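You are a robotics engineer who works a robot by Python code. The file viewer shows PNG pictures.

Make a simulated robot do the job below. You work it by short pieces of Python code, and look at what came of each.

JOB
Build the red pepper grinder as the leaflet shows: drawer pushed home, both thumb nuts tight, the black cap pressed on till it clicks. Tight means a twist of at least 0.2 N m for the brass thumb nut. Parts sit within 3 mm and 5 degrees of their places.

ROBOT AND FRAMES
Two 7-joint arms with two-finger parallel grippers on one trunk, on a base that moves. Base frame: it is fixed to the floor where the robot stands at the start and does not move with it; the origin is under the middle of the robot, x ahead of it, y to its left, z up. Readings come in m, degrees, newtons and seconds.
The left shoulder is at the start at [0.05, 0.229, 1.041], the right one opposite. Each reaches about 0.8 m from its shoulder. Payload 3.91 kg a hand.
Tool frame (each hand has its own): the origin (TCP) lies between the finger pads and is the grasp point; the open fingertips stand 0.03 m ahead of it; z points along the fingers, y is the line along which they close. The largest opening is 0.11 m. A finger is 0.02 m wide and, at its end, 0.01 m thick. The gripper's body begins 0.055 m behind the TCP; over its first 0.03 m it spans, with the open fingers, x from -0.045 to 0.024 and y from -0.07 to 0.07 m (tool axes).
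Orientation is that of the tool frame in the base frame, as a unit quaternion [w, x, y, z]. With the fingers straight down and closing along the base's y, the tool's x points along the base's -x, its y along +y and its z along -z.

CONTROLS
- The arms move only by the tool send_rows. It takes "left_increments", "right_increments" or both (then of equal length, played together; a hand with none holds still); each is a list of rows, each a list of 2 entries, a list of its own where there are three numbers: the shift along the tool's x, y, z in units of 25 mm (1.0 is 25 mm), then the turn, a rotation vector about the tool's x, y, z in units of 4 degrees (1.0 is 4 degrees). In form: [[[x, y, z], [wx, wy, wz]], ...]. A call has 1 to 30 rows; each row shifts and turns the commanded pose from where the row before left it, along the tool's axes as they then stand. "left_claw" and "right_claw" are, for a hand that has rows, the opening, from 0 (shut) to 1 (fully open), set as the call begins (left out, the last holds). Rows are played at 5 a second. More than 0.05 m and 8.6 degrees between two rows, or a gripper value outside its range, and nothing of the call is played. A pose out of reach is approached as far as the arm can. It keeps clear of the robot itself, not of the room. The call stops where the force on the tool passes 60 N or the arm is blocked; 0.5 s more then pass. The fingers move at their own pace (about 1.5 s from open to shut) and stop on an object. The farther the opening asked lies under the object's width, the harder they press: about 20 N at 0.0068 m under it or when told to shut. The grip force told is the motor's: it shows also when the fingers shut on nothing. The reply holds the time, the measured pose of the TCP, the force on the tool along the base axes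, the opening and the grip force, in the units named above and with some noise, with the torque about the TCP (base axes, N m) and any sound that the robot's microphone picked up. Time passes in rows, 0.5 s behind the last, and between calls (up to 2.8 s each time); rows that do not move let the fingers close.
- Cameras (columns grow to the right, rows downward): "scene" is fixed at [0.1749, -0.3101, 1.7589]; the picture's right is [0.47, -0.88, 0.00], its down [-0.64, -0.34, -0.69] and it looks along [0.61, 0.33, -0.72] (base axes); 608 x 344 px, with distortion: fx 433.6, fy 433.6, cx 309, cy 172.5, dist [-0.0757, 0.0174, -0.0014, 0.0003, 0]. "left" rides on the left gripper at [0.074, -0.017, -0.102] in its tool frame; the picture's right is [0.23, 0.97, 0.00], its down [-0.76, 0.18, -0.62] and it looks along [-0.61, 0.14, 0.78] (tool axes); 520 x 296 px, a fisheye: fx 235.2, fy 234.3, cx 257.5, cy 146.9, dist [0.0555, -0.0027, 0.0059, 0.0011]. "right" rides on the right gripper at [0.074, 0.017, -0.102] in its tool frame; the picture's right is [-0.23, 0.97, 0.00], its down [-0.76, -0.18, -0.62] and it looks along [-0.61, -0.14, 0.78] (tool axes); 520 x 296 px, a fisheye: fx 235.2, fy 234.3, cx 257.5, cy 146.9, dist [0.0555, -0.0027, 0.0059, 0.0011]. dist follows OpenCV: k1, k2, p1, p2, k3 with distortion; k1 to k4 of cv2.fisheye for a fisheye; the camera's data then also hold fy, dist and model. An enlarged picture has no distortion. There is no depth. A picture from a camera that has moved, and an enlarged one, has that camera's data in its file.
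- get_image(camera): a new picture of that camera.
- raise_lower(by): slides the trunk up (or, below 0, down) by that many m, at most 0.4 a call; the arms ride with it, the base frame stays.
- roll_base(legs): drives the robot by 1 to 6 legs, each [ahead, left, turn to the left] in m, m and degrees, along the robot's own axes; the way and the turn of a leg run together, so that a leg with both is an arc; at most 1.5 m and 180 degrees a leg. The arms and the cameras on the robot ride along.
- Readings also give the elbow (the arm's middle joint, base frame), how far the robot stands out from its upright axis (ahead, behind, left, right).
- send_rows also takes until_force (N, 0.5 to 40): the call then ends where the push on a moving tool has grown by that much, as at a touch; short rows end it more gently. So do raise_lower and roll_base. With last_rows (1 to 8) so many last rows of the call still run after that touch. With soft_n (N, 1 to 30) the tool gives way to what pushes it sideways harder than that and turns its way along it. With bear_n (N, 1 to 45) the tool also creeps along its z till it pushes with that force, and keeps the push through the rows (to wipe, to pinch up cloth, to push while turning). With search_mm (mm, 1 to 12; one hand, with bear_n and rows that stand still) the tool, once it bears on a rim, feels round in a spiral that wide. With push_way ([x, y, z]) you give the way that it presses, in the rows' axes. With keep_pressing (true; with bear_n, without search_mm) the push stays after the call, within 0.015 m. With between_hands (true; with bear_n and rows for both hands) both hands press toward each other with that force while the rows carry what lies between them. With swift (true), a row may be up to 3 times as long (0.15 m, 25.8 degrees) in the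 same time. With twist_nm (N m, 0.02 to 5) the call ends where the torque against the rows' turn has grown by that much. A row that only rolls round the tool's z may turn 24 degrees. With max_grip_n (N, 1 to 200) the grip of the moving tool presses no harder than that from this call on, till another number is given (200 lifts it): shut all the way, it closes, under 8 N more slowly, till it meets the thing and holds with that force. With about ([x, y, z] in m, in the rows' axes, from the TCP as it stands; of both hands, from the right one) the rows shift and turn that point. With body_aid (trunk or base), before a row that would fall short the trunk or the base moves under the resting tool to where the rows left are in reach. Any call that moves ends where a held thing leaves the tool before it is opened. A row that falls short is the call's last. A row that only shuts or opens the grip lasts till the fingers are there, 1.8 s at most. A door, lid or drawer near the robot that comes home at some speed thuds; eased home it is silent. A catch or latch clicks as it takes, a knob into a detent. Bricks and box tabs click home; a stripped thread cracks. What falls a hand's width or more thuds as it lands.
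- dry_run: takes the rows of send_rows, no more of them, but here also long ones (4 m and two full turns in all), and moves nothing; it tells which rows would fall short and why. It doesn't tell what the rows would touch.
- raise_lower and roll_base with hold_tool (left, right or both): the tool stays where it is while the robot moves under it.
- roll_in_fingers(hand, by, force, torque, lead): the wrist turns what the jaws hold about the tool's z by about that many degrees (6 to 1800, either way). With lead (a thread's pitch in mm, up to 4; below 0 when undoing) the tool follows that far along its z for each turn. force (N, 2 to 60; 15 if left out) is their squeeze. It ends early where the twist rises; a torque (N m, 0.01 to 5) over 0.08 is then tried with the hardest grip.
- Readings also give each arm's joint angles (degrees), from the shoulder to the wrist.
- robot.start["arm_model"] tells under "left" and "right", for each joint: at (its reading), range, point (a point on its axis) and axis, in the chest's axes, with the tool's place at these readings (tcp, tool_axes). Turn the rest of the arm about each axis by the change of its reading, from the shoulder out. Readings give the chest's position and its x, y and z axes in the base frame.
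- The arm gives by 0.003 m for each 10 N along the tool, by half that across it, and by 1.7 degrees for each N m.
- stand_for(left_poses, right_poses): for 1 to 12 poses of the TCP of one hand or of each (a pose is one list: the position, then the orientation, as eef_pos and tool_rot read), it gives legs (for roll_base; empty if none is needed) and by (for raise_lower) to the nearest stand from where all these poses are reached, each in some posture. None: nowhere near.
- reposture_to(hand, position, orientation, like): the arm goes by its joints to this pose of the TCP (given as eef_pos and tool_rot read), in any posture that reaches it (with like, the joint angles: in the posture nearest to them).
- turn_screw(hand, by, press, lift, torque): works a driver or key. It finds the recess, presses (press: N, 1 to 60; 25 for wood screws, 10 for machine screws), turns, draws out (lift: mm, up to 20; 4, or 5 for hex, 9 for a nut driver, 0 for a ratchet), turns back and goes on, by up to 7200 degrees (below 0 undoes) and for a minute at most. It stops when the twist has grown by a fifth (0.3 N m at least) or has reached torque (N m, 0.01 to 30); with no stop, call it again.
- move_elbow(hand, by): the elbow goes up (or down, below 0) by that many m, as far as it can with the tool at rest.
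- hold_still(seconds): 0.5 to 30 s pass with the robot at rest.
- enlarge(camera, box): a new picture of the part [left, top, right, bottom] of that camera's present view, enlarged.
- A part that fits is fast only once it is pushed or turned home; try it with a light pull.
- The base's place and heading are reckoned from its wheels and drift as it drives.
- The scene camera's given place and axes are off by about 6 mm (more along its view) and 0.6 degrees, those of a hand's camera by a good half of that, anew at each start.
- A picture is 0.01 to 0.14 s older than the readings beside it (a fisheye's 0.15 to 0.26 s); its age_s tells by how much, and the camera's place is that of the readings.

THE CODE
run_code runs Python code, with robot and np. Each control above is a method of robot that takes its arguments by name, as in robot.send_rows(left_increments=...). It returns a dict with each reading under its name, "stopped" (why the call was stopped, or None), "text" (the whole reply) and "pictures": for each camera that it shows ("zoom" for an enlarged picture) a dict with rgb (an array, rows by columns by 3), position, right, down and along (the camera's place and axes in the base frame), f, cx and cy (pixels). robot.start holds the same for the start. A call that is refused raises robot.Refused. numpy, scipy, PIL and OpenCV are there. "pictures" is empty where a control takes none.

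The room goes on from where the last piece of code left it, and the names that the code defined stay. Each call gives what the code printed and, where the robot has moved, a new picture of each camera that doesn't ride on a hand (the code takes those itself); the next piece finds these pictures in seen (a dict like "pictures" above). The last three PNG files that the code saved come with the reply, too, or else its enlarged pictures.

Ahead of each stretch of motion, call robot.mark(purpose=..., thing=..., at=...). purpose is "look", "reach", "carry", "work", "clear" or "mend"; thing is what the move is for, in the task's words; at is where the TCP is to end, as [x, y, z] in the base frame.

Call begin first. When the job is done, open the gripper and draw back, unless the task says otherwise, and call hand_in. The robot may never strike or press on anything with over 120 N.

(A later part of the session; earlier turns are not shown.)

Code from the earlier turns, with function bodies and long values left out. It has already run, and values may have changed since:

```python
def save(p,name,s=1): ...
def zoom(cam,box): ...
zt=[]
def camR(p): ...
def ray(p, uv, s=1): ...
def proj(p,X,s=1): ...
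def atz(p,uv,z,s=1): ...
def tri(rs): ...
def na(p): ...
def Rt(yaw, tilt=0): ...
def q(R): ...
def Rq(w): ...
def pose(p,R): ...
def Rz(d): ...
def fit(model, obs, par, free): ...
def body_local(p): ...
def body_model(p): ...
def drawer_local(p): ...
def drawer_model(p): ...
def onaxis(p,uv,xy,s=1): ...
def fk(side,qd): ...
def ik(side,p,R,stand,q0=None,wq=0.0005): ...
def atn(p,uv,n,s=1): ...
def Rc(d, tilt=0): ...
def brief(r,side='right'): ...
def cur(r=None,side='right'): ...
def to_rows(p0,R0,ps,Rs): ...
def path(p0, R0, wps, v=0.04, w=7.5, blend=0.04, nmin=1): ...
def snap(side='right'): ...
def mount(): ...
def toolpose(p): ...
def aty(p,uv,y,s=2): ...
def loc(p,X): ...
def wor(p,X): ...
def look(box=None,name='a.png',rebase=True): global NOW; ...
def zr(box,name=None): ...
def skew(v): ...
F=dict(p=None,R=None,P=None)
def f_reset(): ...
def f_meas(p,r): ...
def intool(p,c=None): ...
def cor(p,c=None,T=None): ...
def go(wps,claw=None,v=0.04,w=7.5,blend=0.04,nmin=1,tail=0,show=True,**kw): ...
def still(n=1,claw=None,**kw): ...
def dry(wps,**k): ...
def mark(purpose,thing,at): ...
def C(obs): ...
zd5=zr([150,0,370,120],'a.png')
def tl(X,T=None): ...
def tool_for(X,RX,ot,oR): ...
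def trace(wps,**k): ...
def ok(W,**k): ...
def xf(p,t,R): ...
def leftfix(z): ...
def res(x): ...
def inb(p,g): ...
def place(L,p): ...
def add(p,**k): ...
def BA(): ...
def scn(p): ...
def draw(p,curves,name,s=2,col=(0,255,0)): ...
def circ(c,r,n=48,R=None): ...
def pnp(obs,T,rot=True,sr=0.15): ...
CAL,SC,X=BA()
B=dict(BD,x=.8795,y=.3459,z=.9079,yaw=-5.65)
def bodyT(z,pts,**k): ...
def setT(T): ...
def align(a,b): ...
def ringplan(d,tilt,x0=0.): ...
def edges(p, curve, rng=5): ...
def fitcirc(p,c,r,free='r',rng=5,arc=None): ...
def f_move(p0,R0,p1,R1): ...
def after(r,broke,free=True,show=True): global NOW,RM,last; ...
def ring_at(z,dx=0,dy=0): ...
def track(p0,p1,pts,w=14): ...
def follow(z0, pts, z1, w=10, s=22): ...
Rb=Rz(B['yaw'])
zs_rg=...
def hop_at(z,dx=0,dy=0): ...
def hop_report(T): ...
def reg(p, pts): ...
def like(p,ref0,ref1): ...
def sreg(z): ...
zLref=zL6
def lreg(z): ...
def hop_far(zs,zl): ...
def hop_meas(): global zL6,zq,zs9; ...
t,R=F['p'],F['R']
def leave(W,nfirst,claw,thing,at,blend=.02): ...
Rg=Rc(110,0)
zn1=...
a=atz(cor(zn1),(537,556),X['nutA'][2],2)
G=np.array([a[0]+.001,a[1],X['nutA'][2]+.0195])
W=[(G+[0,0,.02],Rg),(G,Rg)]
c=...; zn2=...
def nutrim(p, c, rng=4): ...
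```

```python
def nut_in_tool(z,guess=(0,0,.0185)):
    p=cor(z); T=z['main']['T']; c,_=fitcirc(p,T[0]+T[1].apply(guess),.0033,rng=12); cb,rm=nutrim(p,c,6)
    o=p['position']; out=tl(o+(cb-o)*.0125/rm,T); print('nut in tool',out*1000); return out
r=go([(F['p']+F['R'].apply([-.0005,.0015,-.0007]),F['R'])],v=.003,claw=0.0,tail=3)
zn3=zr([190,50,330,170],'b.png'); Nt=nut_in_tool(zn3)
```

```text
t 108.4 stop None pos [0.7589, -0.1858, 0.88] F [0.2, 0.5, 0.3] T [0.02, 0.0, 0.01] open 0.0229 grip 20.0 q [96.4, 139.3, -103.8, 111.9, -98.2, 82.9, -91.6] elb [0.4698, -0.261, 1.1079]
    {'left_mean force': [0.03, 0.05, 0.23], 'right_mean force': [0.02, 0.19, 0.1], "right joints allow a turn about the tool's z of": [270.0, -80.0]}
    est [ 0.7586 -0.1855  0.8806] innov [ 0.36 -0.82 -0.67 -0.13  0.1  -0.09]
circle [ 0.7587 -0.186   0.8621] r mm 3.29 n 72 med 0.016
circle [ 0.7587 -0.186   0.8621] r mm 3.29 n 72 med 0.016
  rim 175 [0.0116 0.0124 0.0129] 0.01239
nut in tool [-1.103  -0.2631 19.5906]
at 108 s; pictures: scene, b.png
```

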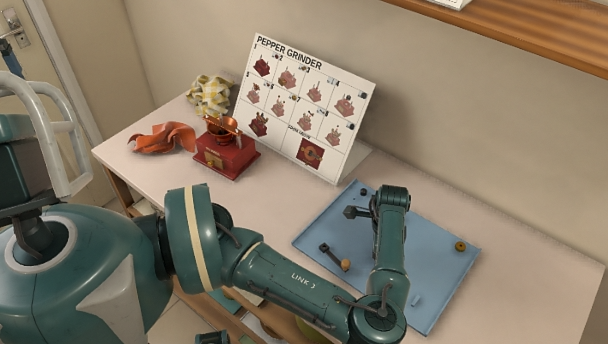

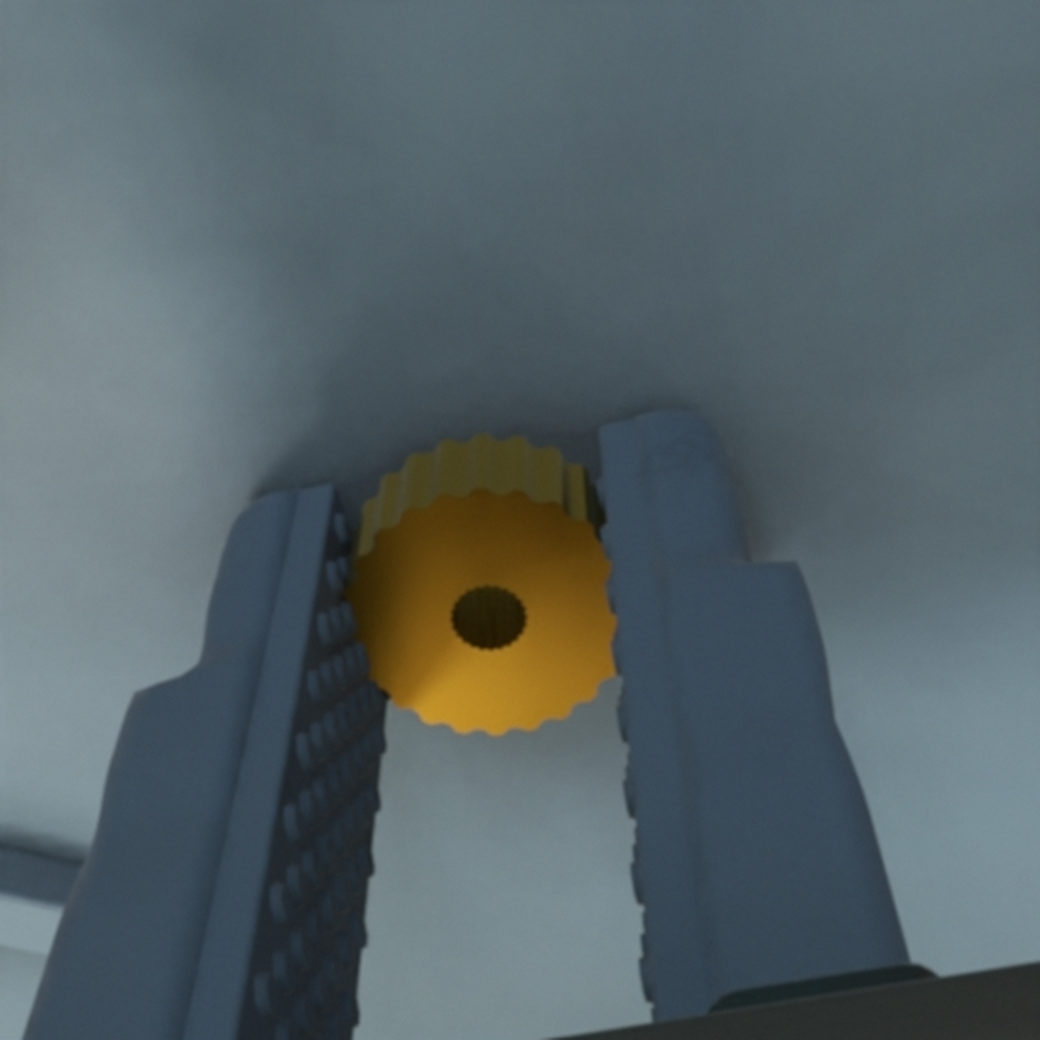

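```python
Nt=np.array([-.0001,0,.018])
def nut_at(side,h,d,dx=0,dy=0):
    # h: height of the nut's underside over the body's top
    R=Rc(d,0); return wor(B,[dx,side*.0561+dy,h+.014])-R.apply(Nt),R
t,R=F['p'],F['R']; e=nut_at(1,.076,180)
W=[(t+[0,0,.05],R),([.80,-.05,.99],Rc(122,0)),([.825,.28,1.06],Rc(162,0)),(e[0]+[-.015,-.005,.04],e[1]),(e[0]+[0,0,.018],e[1])]
mark('carry','thumb nut',nut_at(1,.068,180)[0])
if ok(W,blend=.02):
    r=go(W,blend=.02)
    r=go([e],v=.004,tail=1)
    zn4=zr([140,20,380,200],'a.png')
    zs9=zoom('scene',[190,100,240,145]); save(zs9,'b.png',2); zL6=leftfix(zoom('left',[35,30,105,100])); save(zL6,'c.png',2)
```

```text
20 every row is in reach
t 112.9 stop None pos [0.8825, 0.4027, 1.0338] F [0.4, 0.1, -0.7] T [0.01, -0.05, -0.01] open 0.0229 grip 20.2 q [95.1, 33.0, -82.2, 60.8, -91.7, 101.5, -107.8] elb [0.7743, 0.1324, 1.1674]
    {"right joints allow a turn about the tool's z of": [280.0, -60.0]}
    est [0.8846 0.4019 1.0338] innov [-2.17  1.19  0.32 -0.38 -0.22  0.07]
t 114.6 stop None pos [0.8853, 0.4027, 1.0155] F [-0.3, 0.0, -1.0] T [-0.01, 0.03, -0.02] open 0.0229 grip 20.0 q [93.2, 33.5, -82.6, 61.4, -92.3, 99.5, -107.7] elb [0.7758, 0.1284, 1.1584]
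    {"right joints allow a turn about the tool's z of": [280.0, -60.0]}
    est [0.8848 0.4021 1.0155] innov [-0.2   0.88 -0.69 -0.34 -0.25  0.03]
at 115 s; pictures: scene, a.png, b.png, c.png
```

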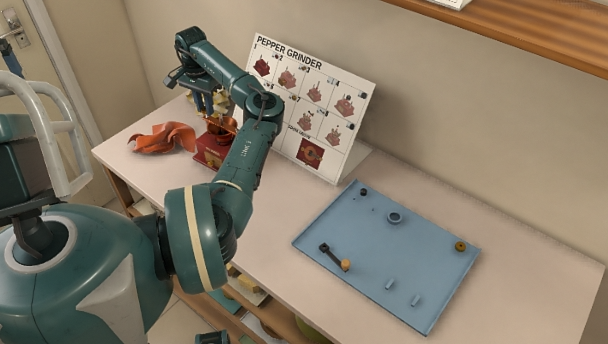

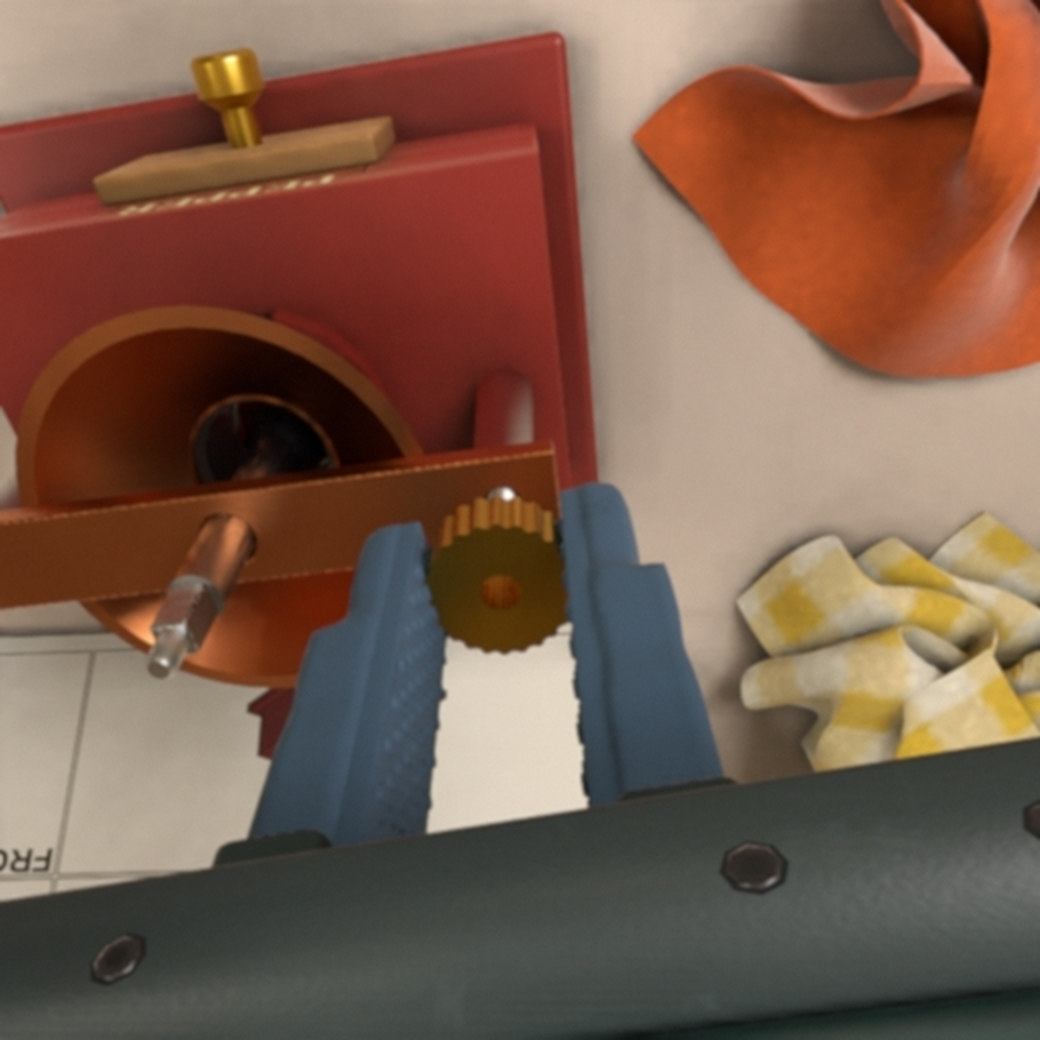

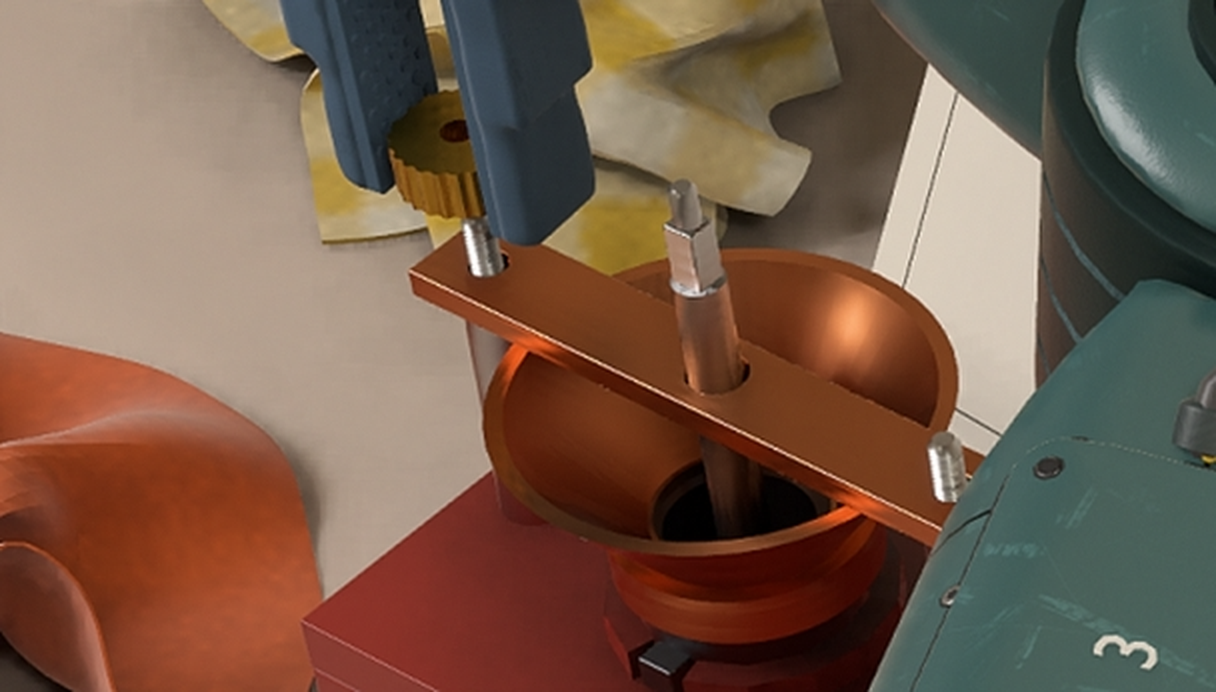

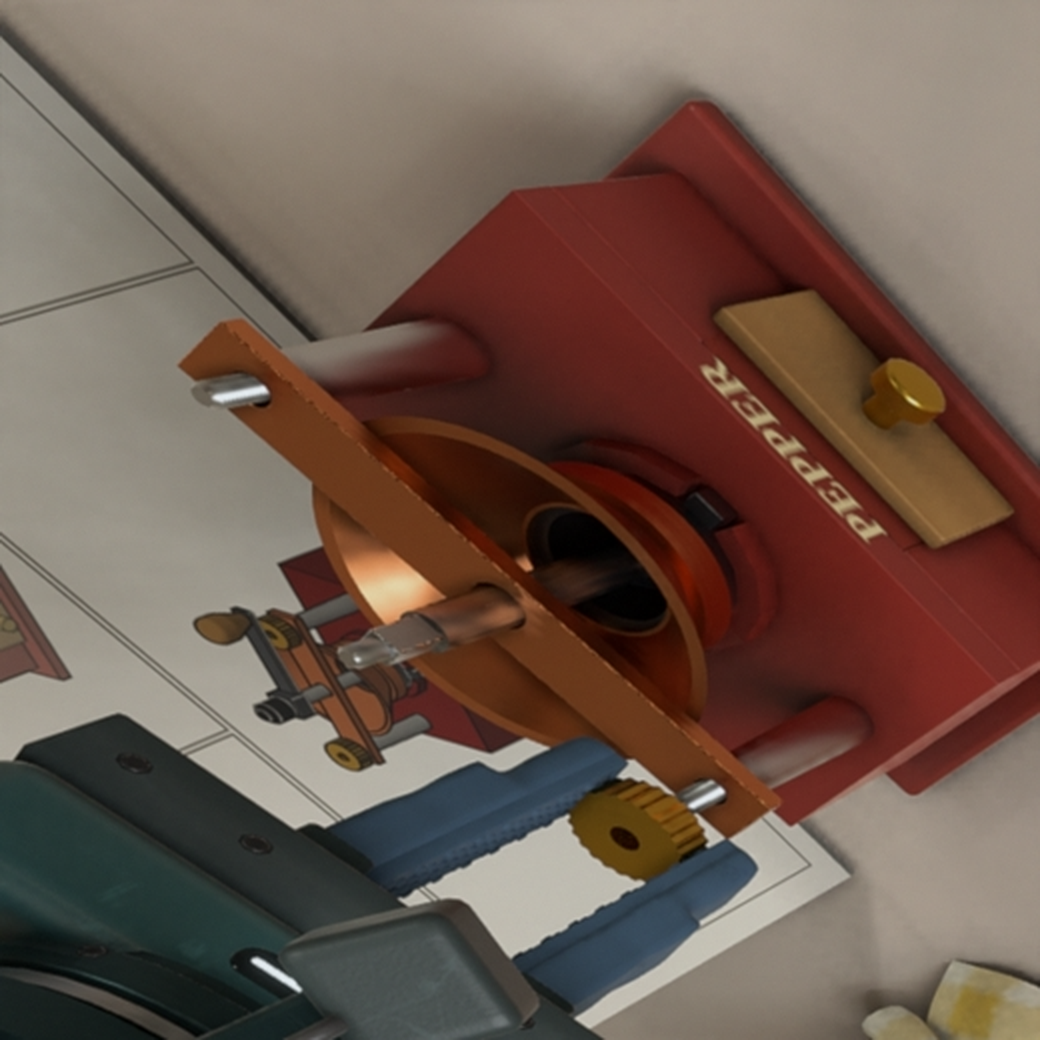

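```python
def far(zs,us,zl,ul):
    Xw,e=tri([ray(sreg(zs),us,2),ray(lreg(zl),ul,2)]); return loc(B,Xw)*1000,e
print('nut',far(zs9,(456,130),zL6,(623,839)))
studL=far(zs_rg,(332,86),zLref,(678,804))[0]; studR=far(zs_rg,(781,302),zLref,(201,394))[0]; print('studs',studL,studR)
print('tip',far(zs9,(681,187),zL6,(345,657)))
T=bodyT(zn4,dict(FL=(540,153),tip=(160,668))); print(loc(B,T[0]+T[1].apply(Nt))*1000)
```

```text
nut (array([ 0.6348, 57.0426, 89.1772]), [0.3, 0.3])
studs [-0.4328 55.9483 70.1253] [ -0.0807 -56.0408  69.9332]
tip (array([  0.7251,   0.4427, 100.8958]), [0.1, 0.1])
pnp [ 0.45 -1.04  0.83 -0.03  0.03  0.04] rms 0.18
[ 0.3966 55.3887 90.4023]
at 115 s; pictures: none, as the robot has not moved
```

```python
t,R=F['p'],F['R']; Rn=Rc(180,0); o=t+R.apply(Nt)
zsA,zlA=zs9,zL6
r=go([(o+Rb.apply([-.0006,-.0007,-.003])-Rn.apply(Nt),Rn),(o+Rb.apply([-.0006,-.0007,-.017])-Rn.apply(Nt),Rn)],v=.0012,blend=0,until_force=2.5)
def nut_far():
    global zs9,zL6
    zs9=zoom('scene',[190,100,240,145]); save(zs9,'b.png',2); zL6=leftfix(zoom('left',[35,30,105,100])); save(zL6,'c.png',2)
    a=follow(zsA,dict(n=(456,130)),zs9,w=8,s=40); b=follow(zlA,dict(n=(623,839)),zL6,w=9,s=40)
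    print('nut',far(zs9,a['n'],zL6,b['n']) if a and b else (a,b))
nut_far()
```

```text
t 117.8 stop stopped in row 13 (right hand): the force on the tool changed by as much as was asked; the commanded pose now lies on the row's line, as far along as the tool got pos [0.8849, 0.4025, 1.0026] F [1.6, -0.7, 0.9] T [-0.01, 0.03, 0.03] open 0.0229 grip 19.8 q [91.9, 34.2, -82.7, 62.5, -92.4, 98.1, -107.4] elb [0.7761, 0.1239, 1.1488]
    {"right joints allow a turn about the tool's z of": [280.0, -60.0], 'stopped in row 13 (right hand)': "the force on the tool changed by as much as was asked; the commanded pose now lies on the row's line, as far along as the tool got"}
    est [0.8846 0.4018 1.0023] innov [0. 0. 0. 0. 0. 0.]
nut (array([ 0.1243, 56.406 , 76.3768]), [0.1, 0.1])
at 118 s; pictures: scene, b.png, c.png
```

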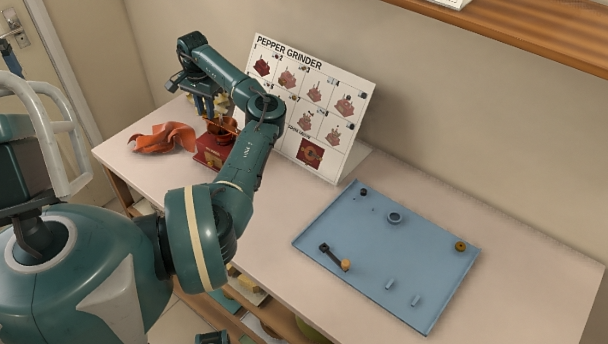

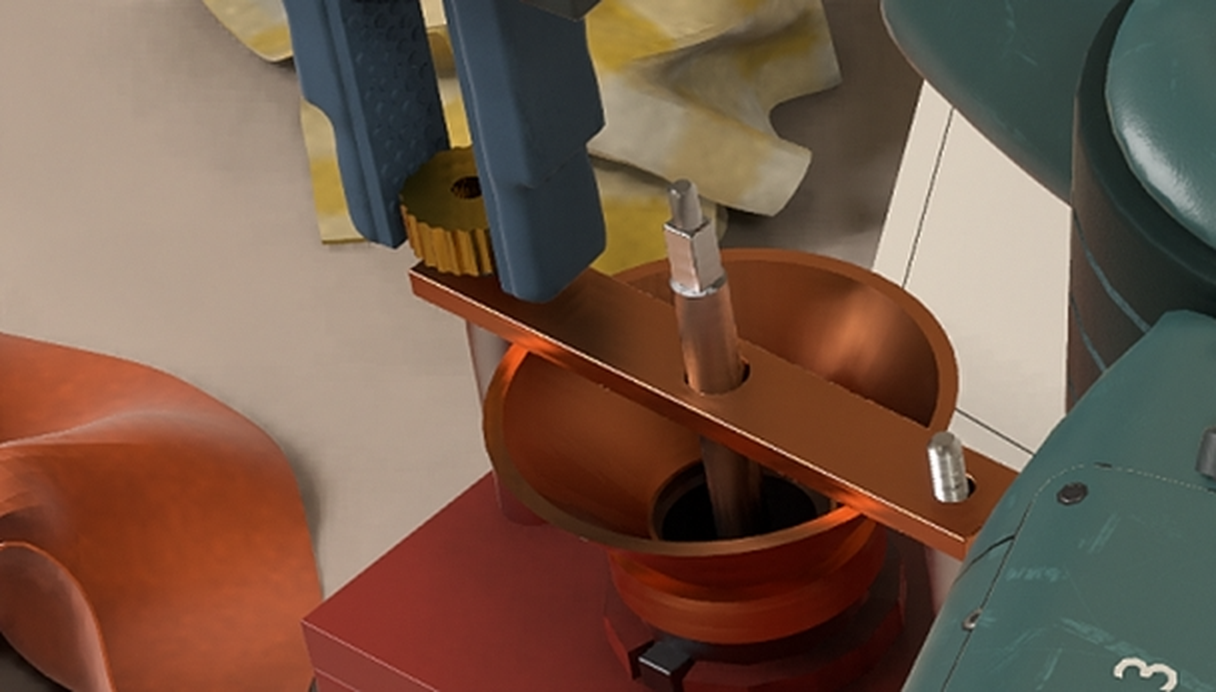

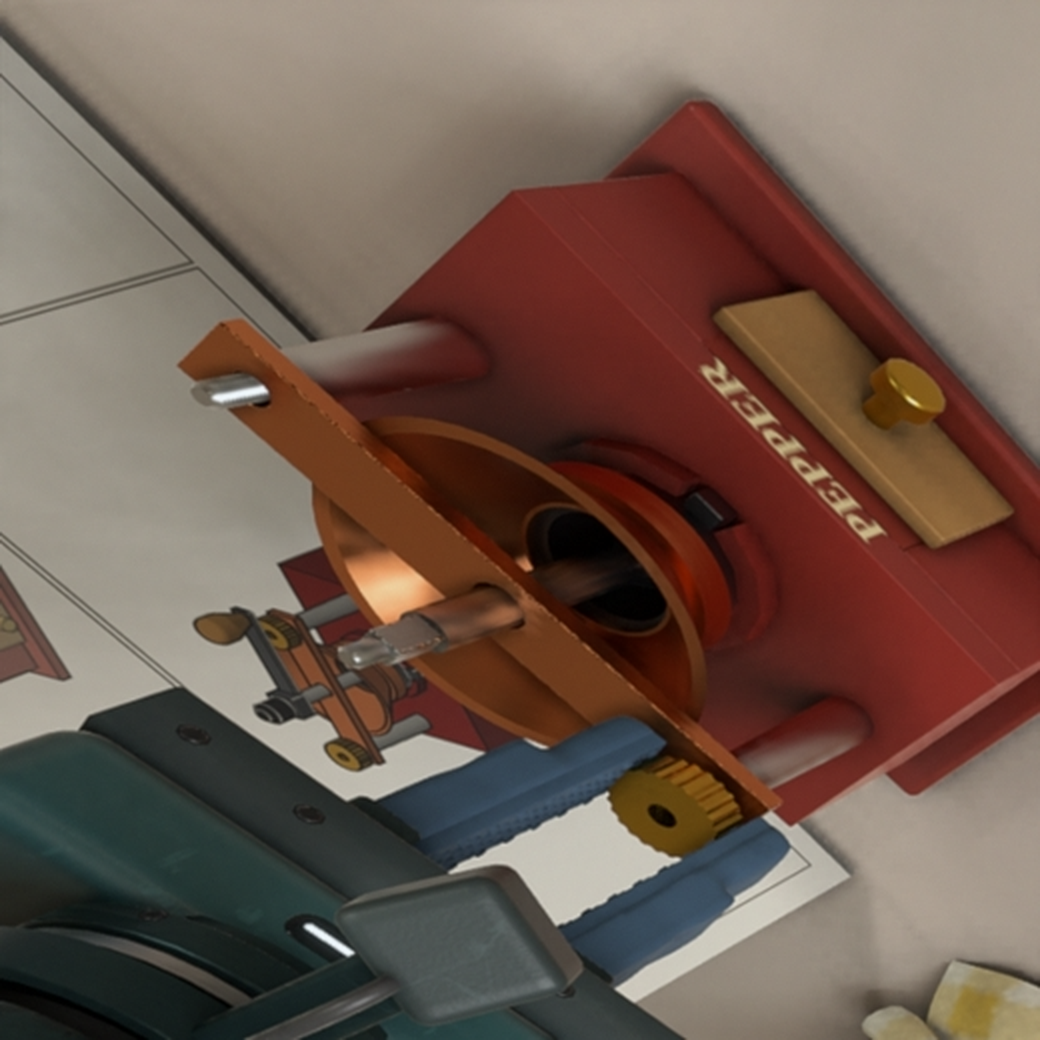

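```python
def turn(deg,step=20,**kw):
    n=int(np.ceil(abs(deg)/step)); rows=[[[0,0,0],[0,0,deg/n/4]]]*n
    t,R=F['p'],F['R']; r=robot.send_rows(right_increments=rows,**kw)
    f_move(t,R,t,R*Rz(deg)); after(r,bool(r['stopped']) or 'bear_n' in kw or 'soft_n' in kw)
    x=F['R'].apply([1,0,0]); print('   d',np.degrees(np.arctan2(x[1],x[0])).round(1),'nut',loc(B,F['p']+F['R'].apply(Nt))*1000,'lean',np.degrees(F['R'].apply([0,0,1])[:2]).round(2)); return r
mark('work','thumb nut',F['p']+[0,0,-.004])
r=turn(264,bear_n=4,twist_nm=0.15)
zs9=zoom('scene',[190,100,240,145]); save(zs9,'b.png',2); zL6=leftfix(zoom('left',[35,30,105,100])); save(zL6,'c.png',2)
zn5=zr([190,50,330,170],'a.png')
```

```text
t 121.0 stop None pos [0.8843, 0.4007, 1.002] F [-1.0, 1.3, 3.4] T [-0.01, 0.05, 0.04] open 0.0229 grip 20.3 q [88.8, 33.9, -76.7, 62.7, -96.7, 100.4, 156.8] elb [0.7732, 0.1243, 1.1387]
    {"right joints allow a turn about the tool's z of": [10.0, -320.0]}
    est [0.8843 0.4014 1.0018] innov [0. 0. 0. 0. 0. 0.]
   d -84.3 nut [-0.7152 55.8853 75.9111] lean [0.1  0.24]
at 121 s; pictures: scene, b.png, c.png, a.png
```

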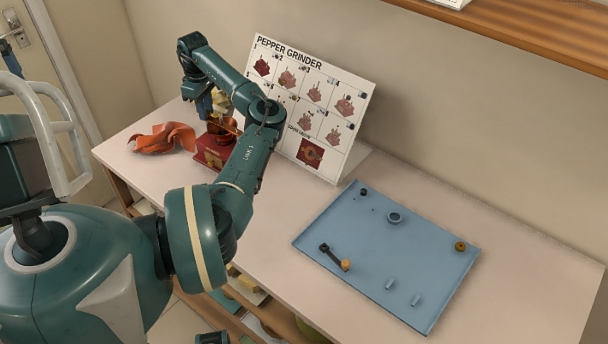

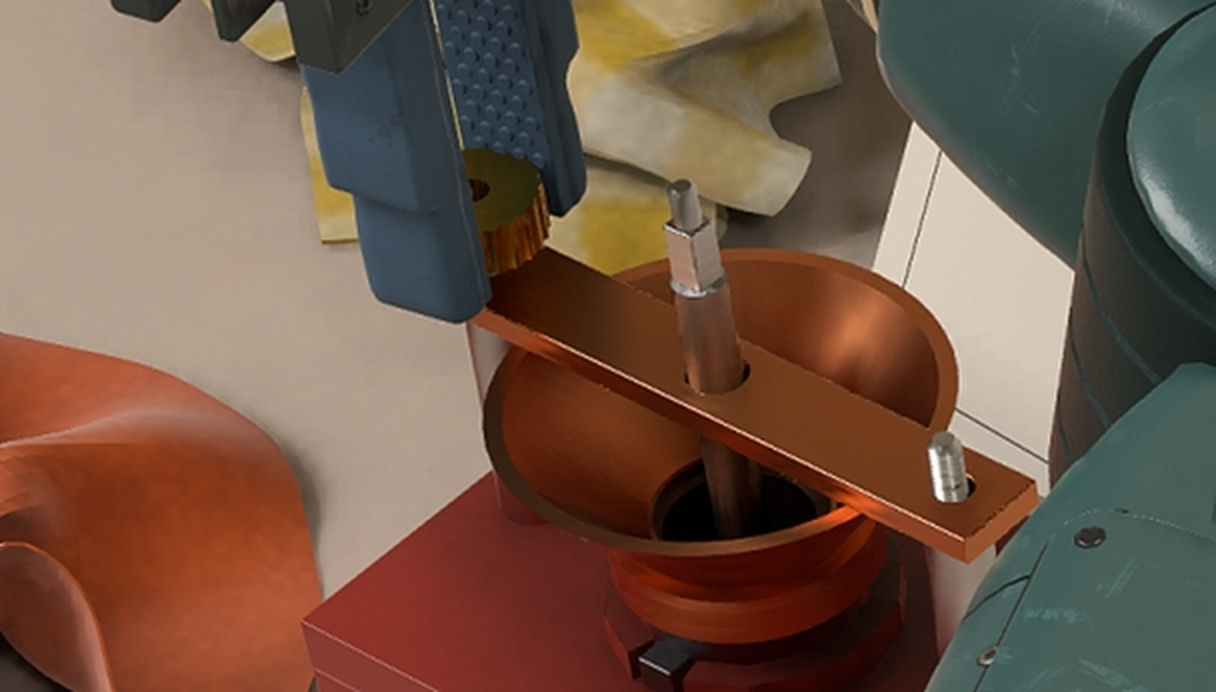

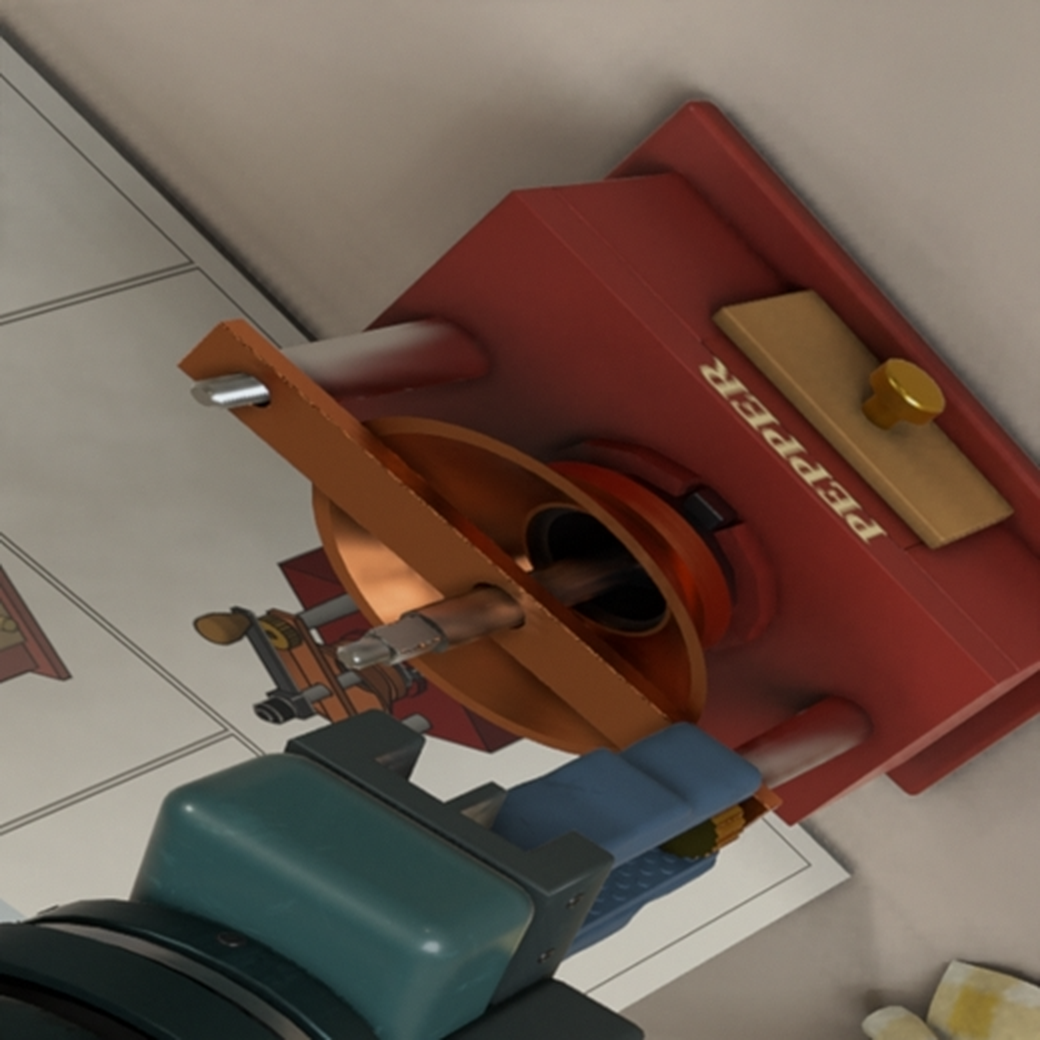

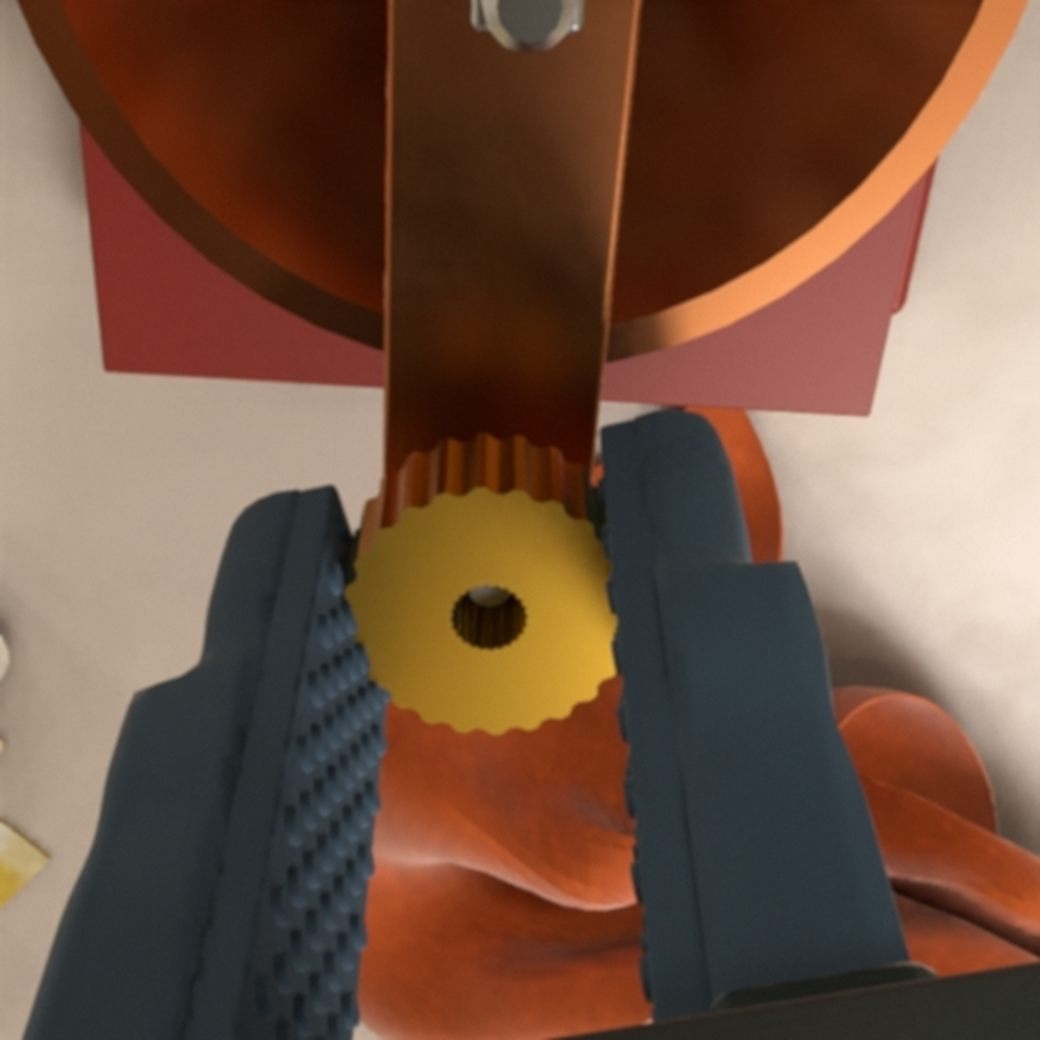

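```python
def regrip(back):
    t,R=F['p'],F['R']; n=int(np.ceil(back/23.5))
    r=robot.send_rows(right_increments=[[[0,0,0],[0,0,0]]]+[[[0,0,0],[0,0,-back/n/4]]]*n,right_claw=0.31)
    f_move(t,R,t,R*Rz(-back)); after(r,bool(r['stopped']),show=False); return r
r=regrip(290); brief(r)
nut_far()
zn6=zr([190,50,330,170],'a.png'); n_=nut_in_tool(zn6)
```

```text
t 124.9 stop None pos [0.8846, 0.4004, 1.0003] F [0.4, 0.8, 0.5] T [0.03, 0.01, 0.0] open 0.0343 grip 0.0 q [90.9, 34.3, -81.4, 62.7, -93.6, 98.3, -133.7] elb [0.7757, 0.1243, 1.147]
    {"right joints allow a turn about the tool's z of": [300.0, -30.0]}
nut ({}, {'n': (662, 815)})
circle [0.8856 0.4025 0.9825] r mm 3.4 n 70 med 0.035
circle [0.8856 0.4025 0.9825] r mm 3.4 n 70 med 0.034
  rim 178 [0.0125 0.0128 0.0131] 0.01283
nut in tool [ 0.4398  1.0692 15.3941]
at 125 s; pictures: scene, b.png, c.png, a.png
```

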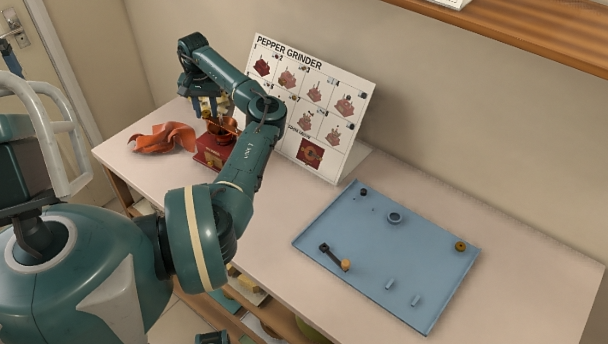

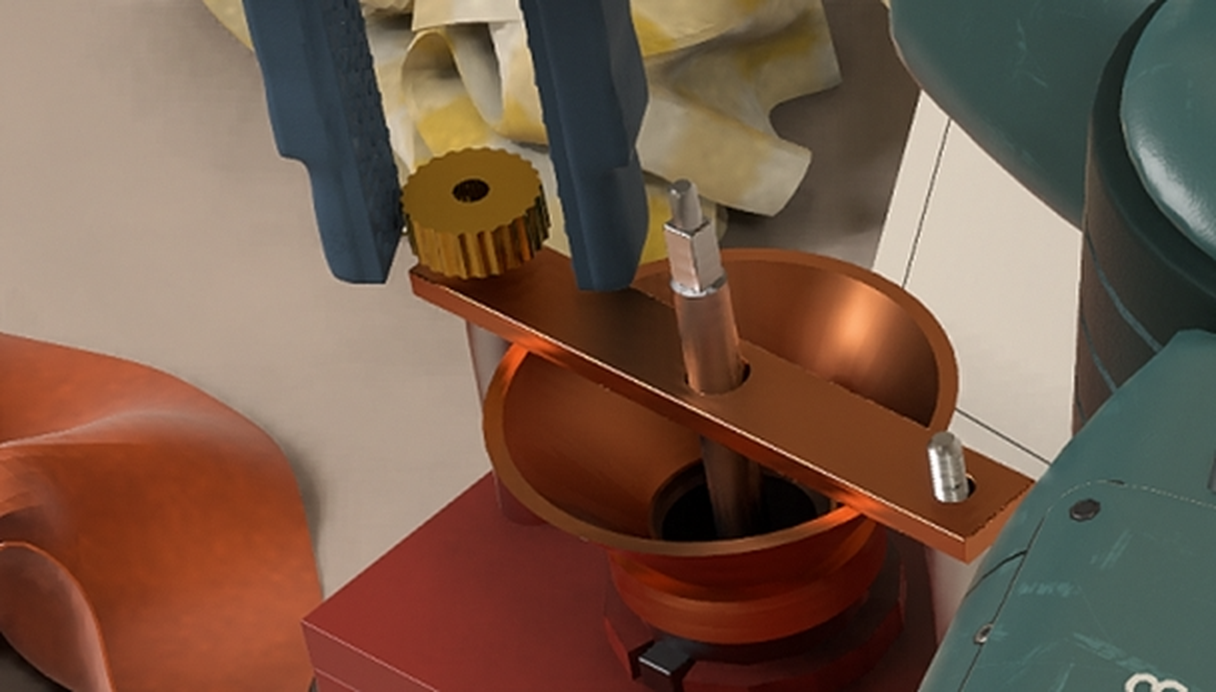

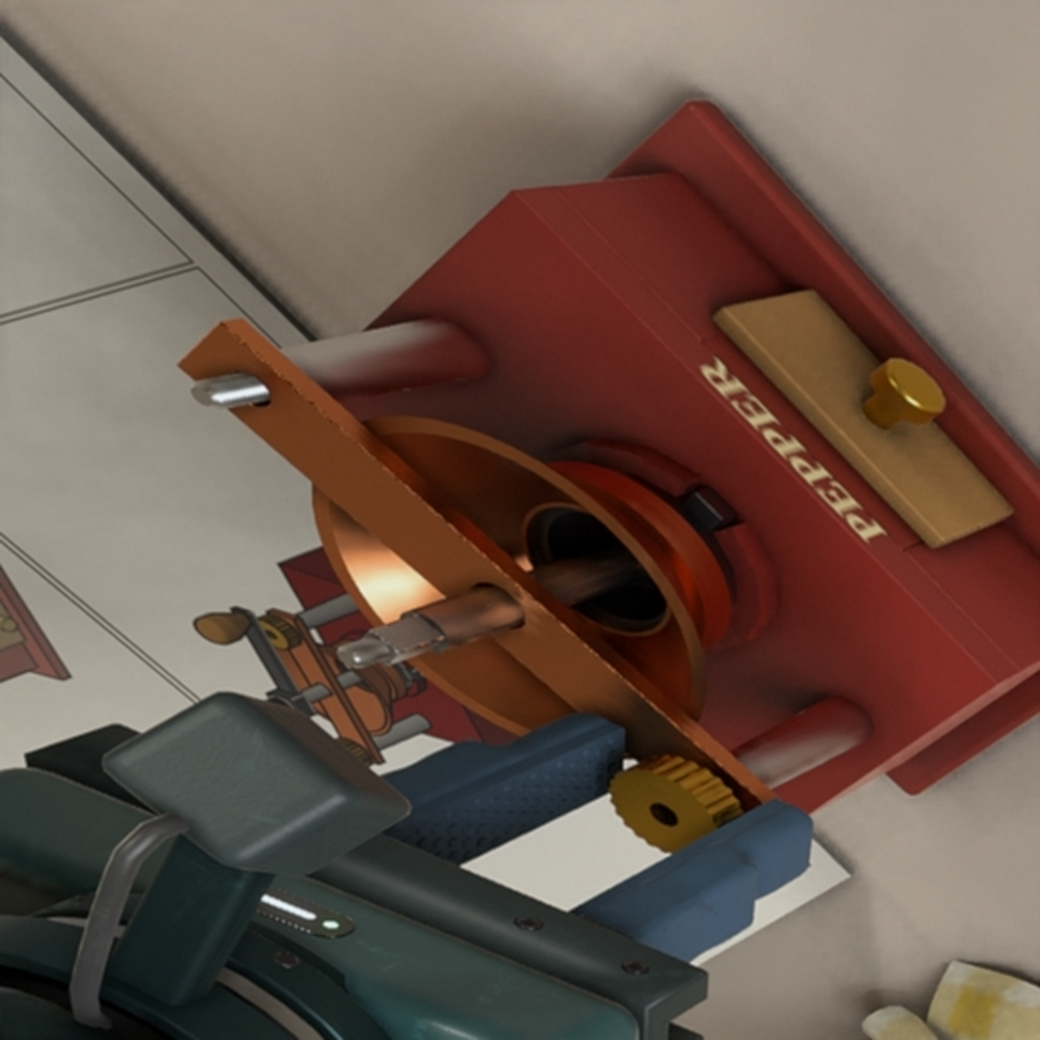

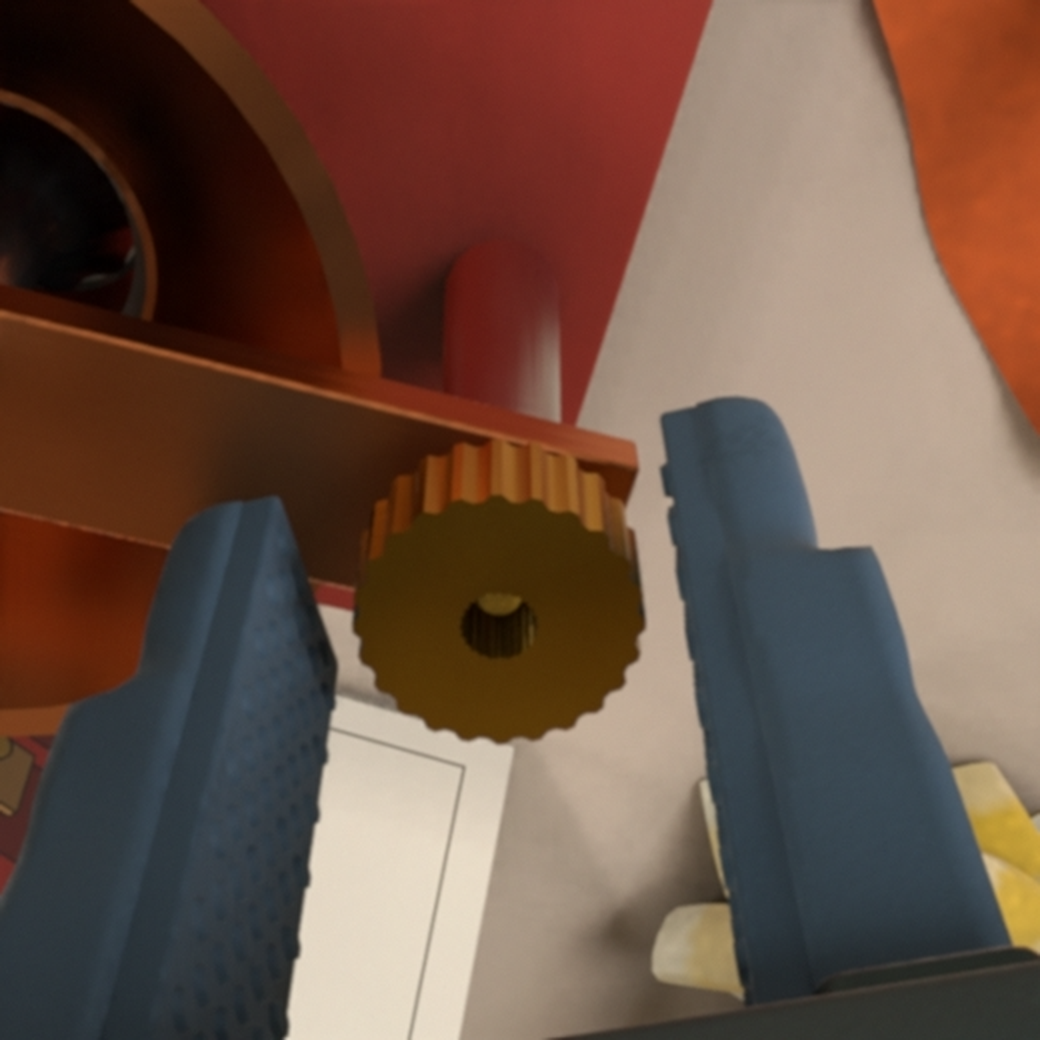

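```python
print(far(zs9,(470,190),zL6,(662,815)))
zsA,zlA=zs9,zL6; NU=dict(s=(470,190),l=(662,815),box=[190,100,240,145])
def nut_far():
    global zs9,zL6
    zs9=zoom('scene',NU['box']); save(zs9,'b.png',2); zL6=leftfix(zoom('left',[35,30,105,100])); save(zL6,'c.png',2)
    a=follow(zsA,dict(n=NU['s']),zs9,w=12,s=15); b=follow(zlA,dict(n=NU['l']),zL6,w=9,s=15)
    print('nut far',far(zs9,a['n'],zL6,b['n']) if a and b else (a,b))
def regrip(back,up=0.002):
    t,R=F['p'],F['R']; n=int(np.ceil(back/23.5))
    r=robot.send_rows(right_increments=[[[0,0,-up/.025],[0,0,0]],[[0,0,0],[0,0,0]]]+[[[0,0,0],[0,0,-back/n/4]]]*n,right_claw=0.31)
    f_move(t,R,t+R.apply([0,0,-up]),R*Rz(-back)); after(r,bool(r['stopped']),show=False); return r
def grip_nut(n_):
    d=np.array([n_[0]*.5,n_[1]*.6,(n_[2]-.0185)*.8]); d=np.clip(d,-.003,.003)
    return go([(F['p']+F['R'].apply(d),F['R'])],v=.02,claw=0.0,tail=2,show=False)
grip_nut(n_)
r=turn(290,bear_n=3,twist_nm=0.15)
if not r['stopped']:
    r=regrip(290); nut_far(); zn6=zr([190,50,330,170],'a.png'); n_=nut_in_tool(zn6)
```

```text
(array([ 0.1837, 56.39  , 75.5068]), [0.0, 0.0])
t 129.6 stop None pos [0.8842, 0.4032, 1.0006] F [1.9, 0.0, 2.9] T [0.09, -0.21, 0.02] open 0.023 grip 19.7 q [87.0, 33.6, -73.5, 62.9, -99.3, 101.8, 156.5] elb [0.7753, 0.1255, 1.1318]
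    {"right joints allow a turn about the tool's z of": [10.0, -320.0]}
    est [0.884  0.4024 1.0003] innov [0. 0. 0. 0. 0. 0.]
   d -84.1 nut [-1.068  56.7741 74.4086] lean [0.23 0.08]
nut far (array([ 0.2127, 56.3379, 74.6705]), [0.0, 0.0])
circle [0.885  0.4029 0.9822] r mm 3.38 n 72 med 0.034
circle [0.885  0.4029 0.9822] r mm 3.38 n 72 med 0.033
  rim 179 [0.0124 0.0129 0.0132] 0.01287
nut in tool [ 0.4074  1.0905 14.9569]
at 134 s; pictures: scene, b.png, c.png, a.png
```

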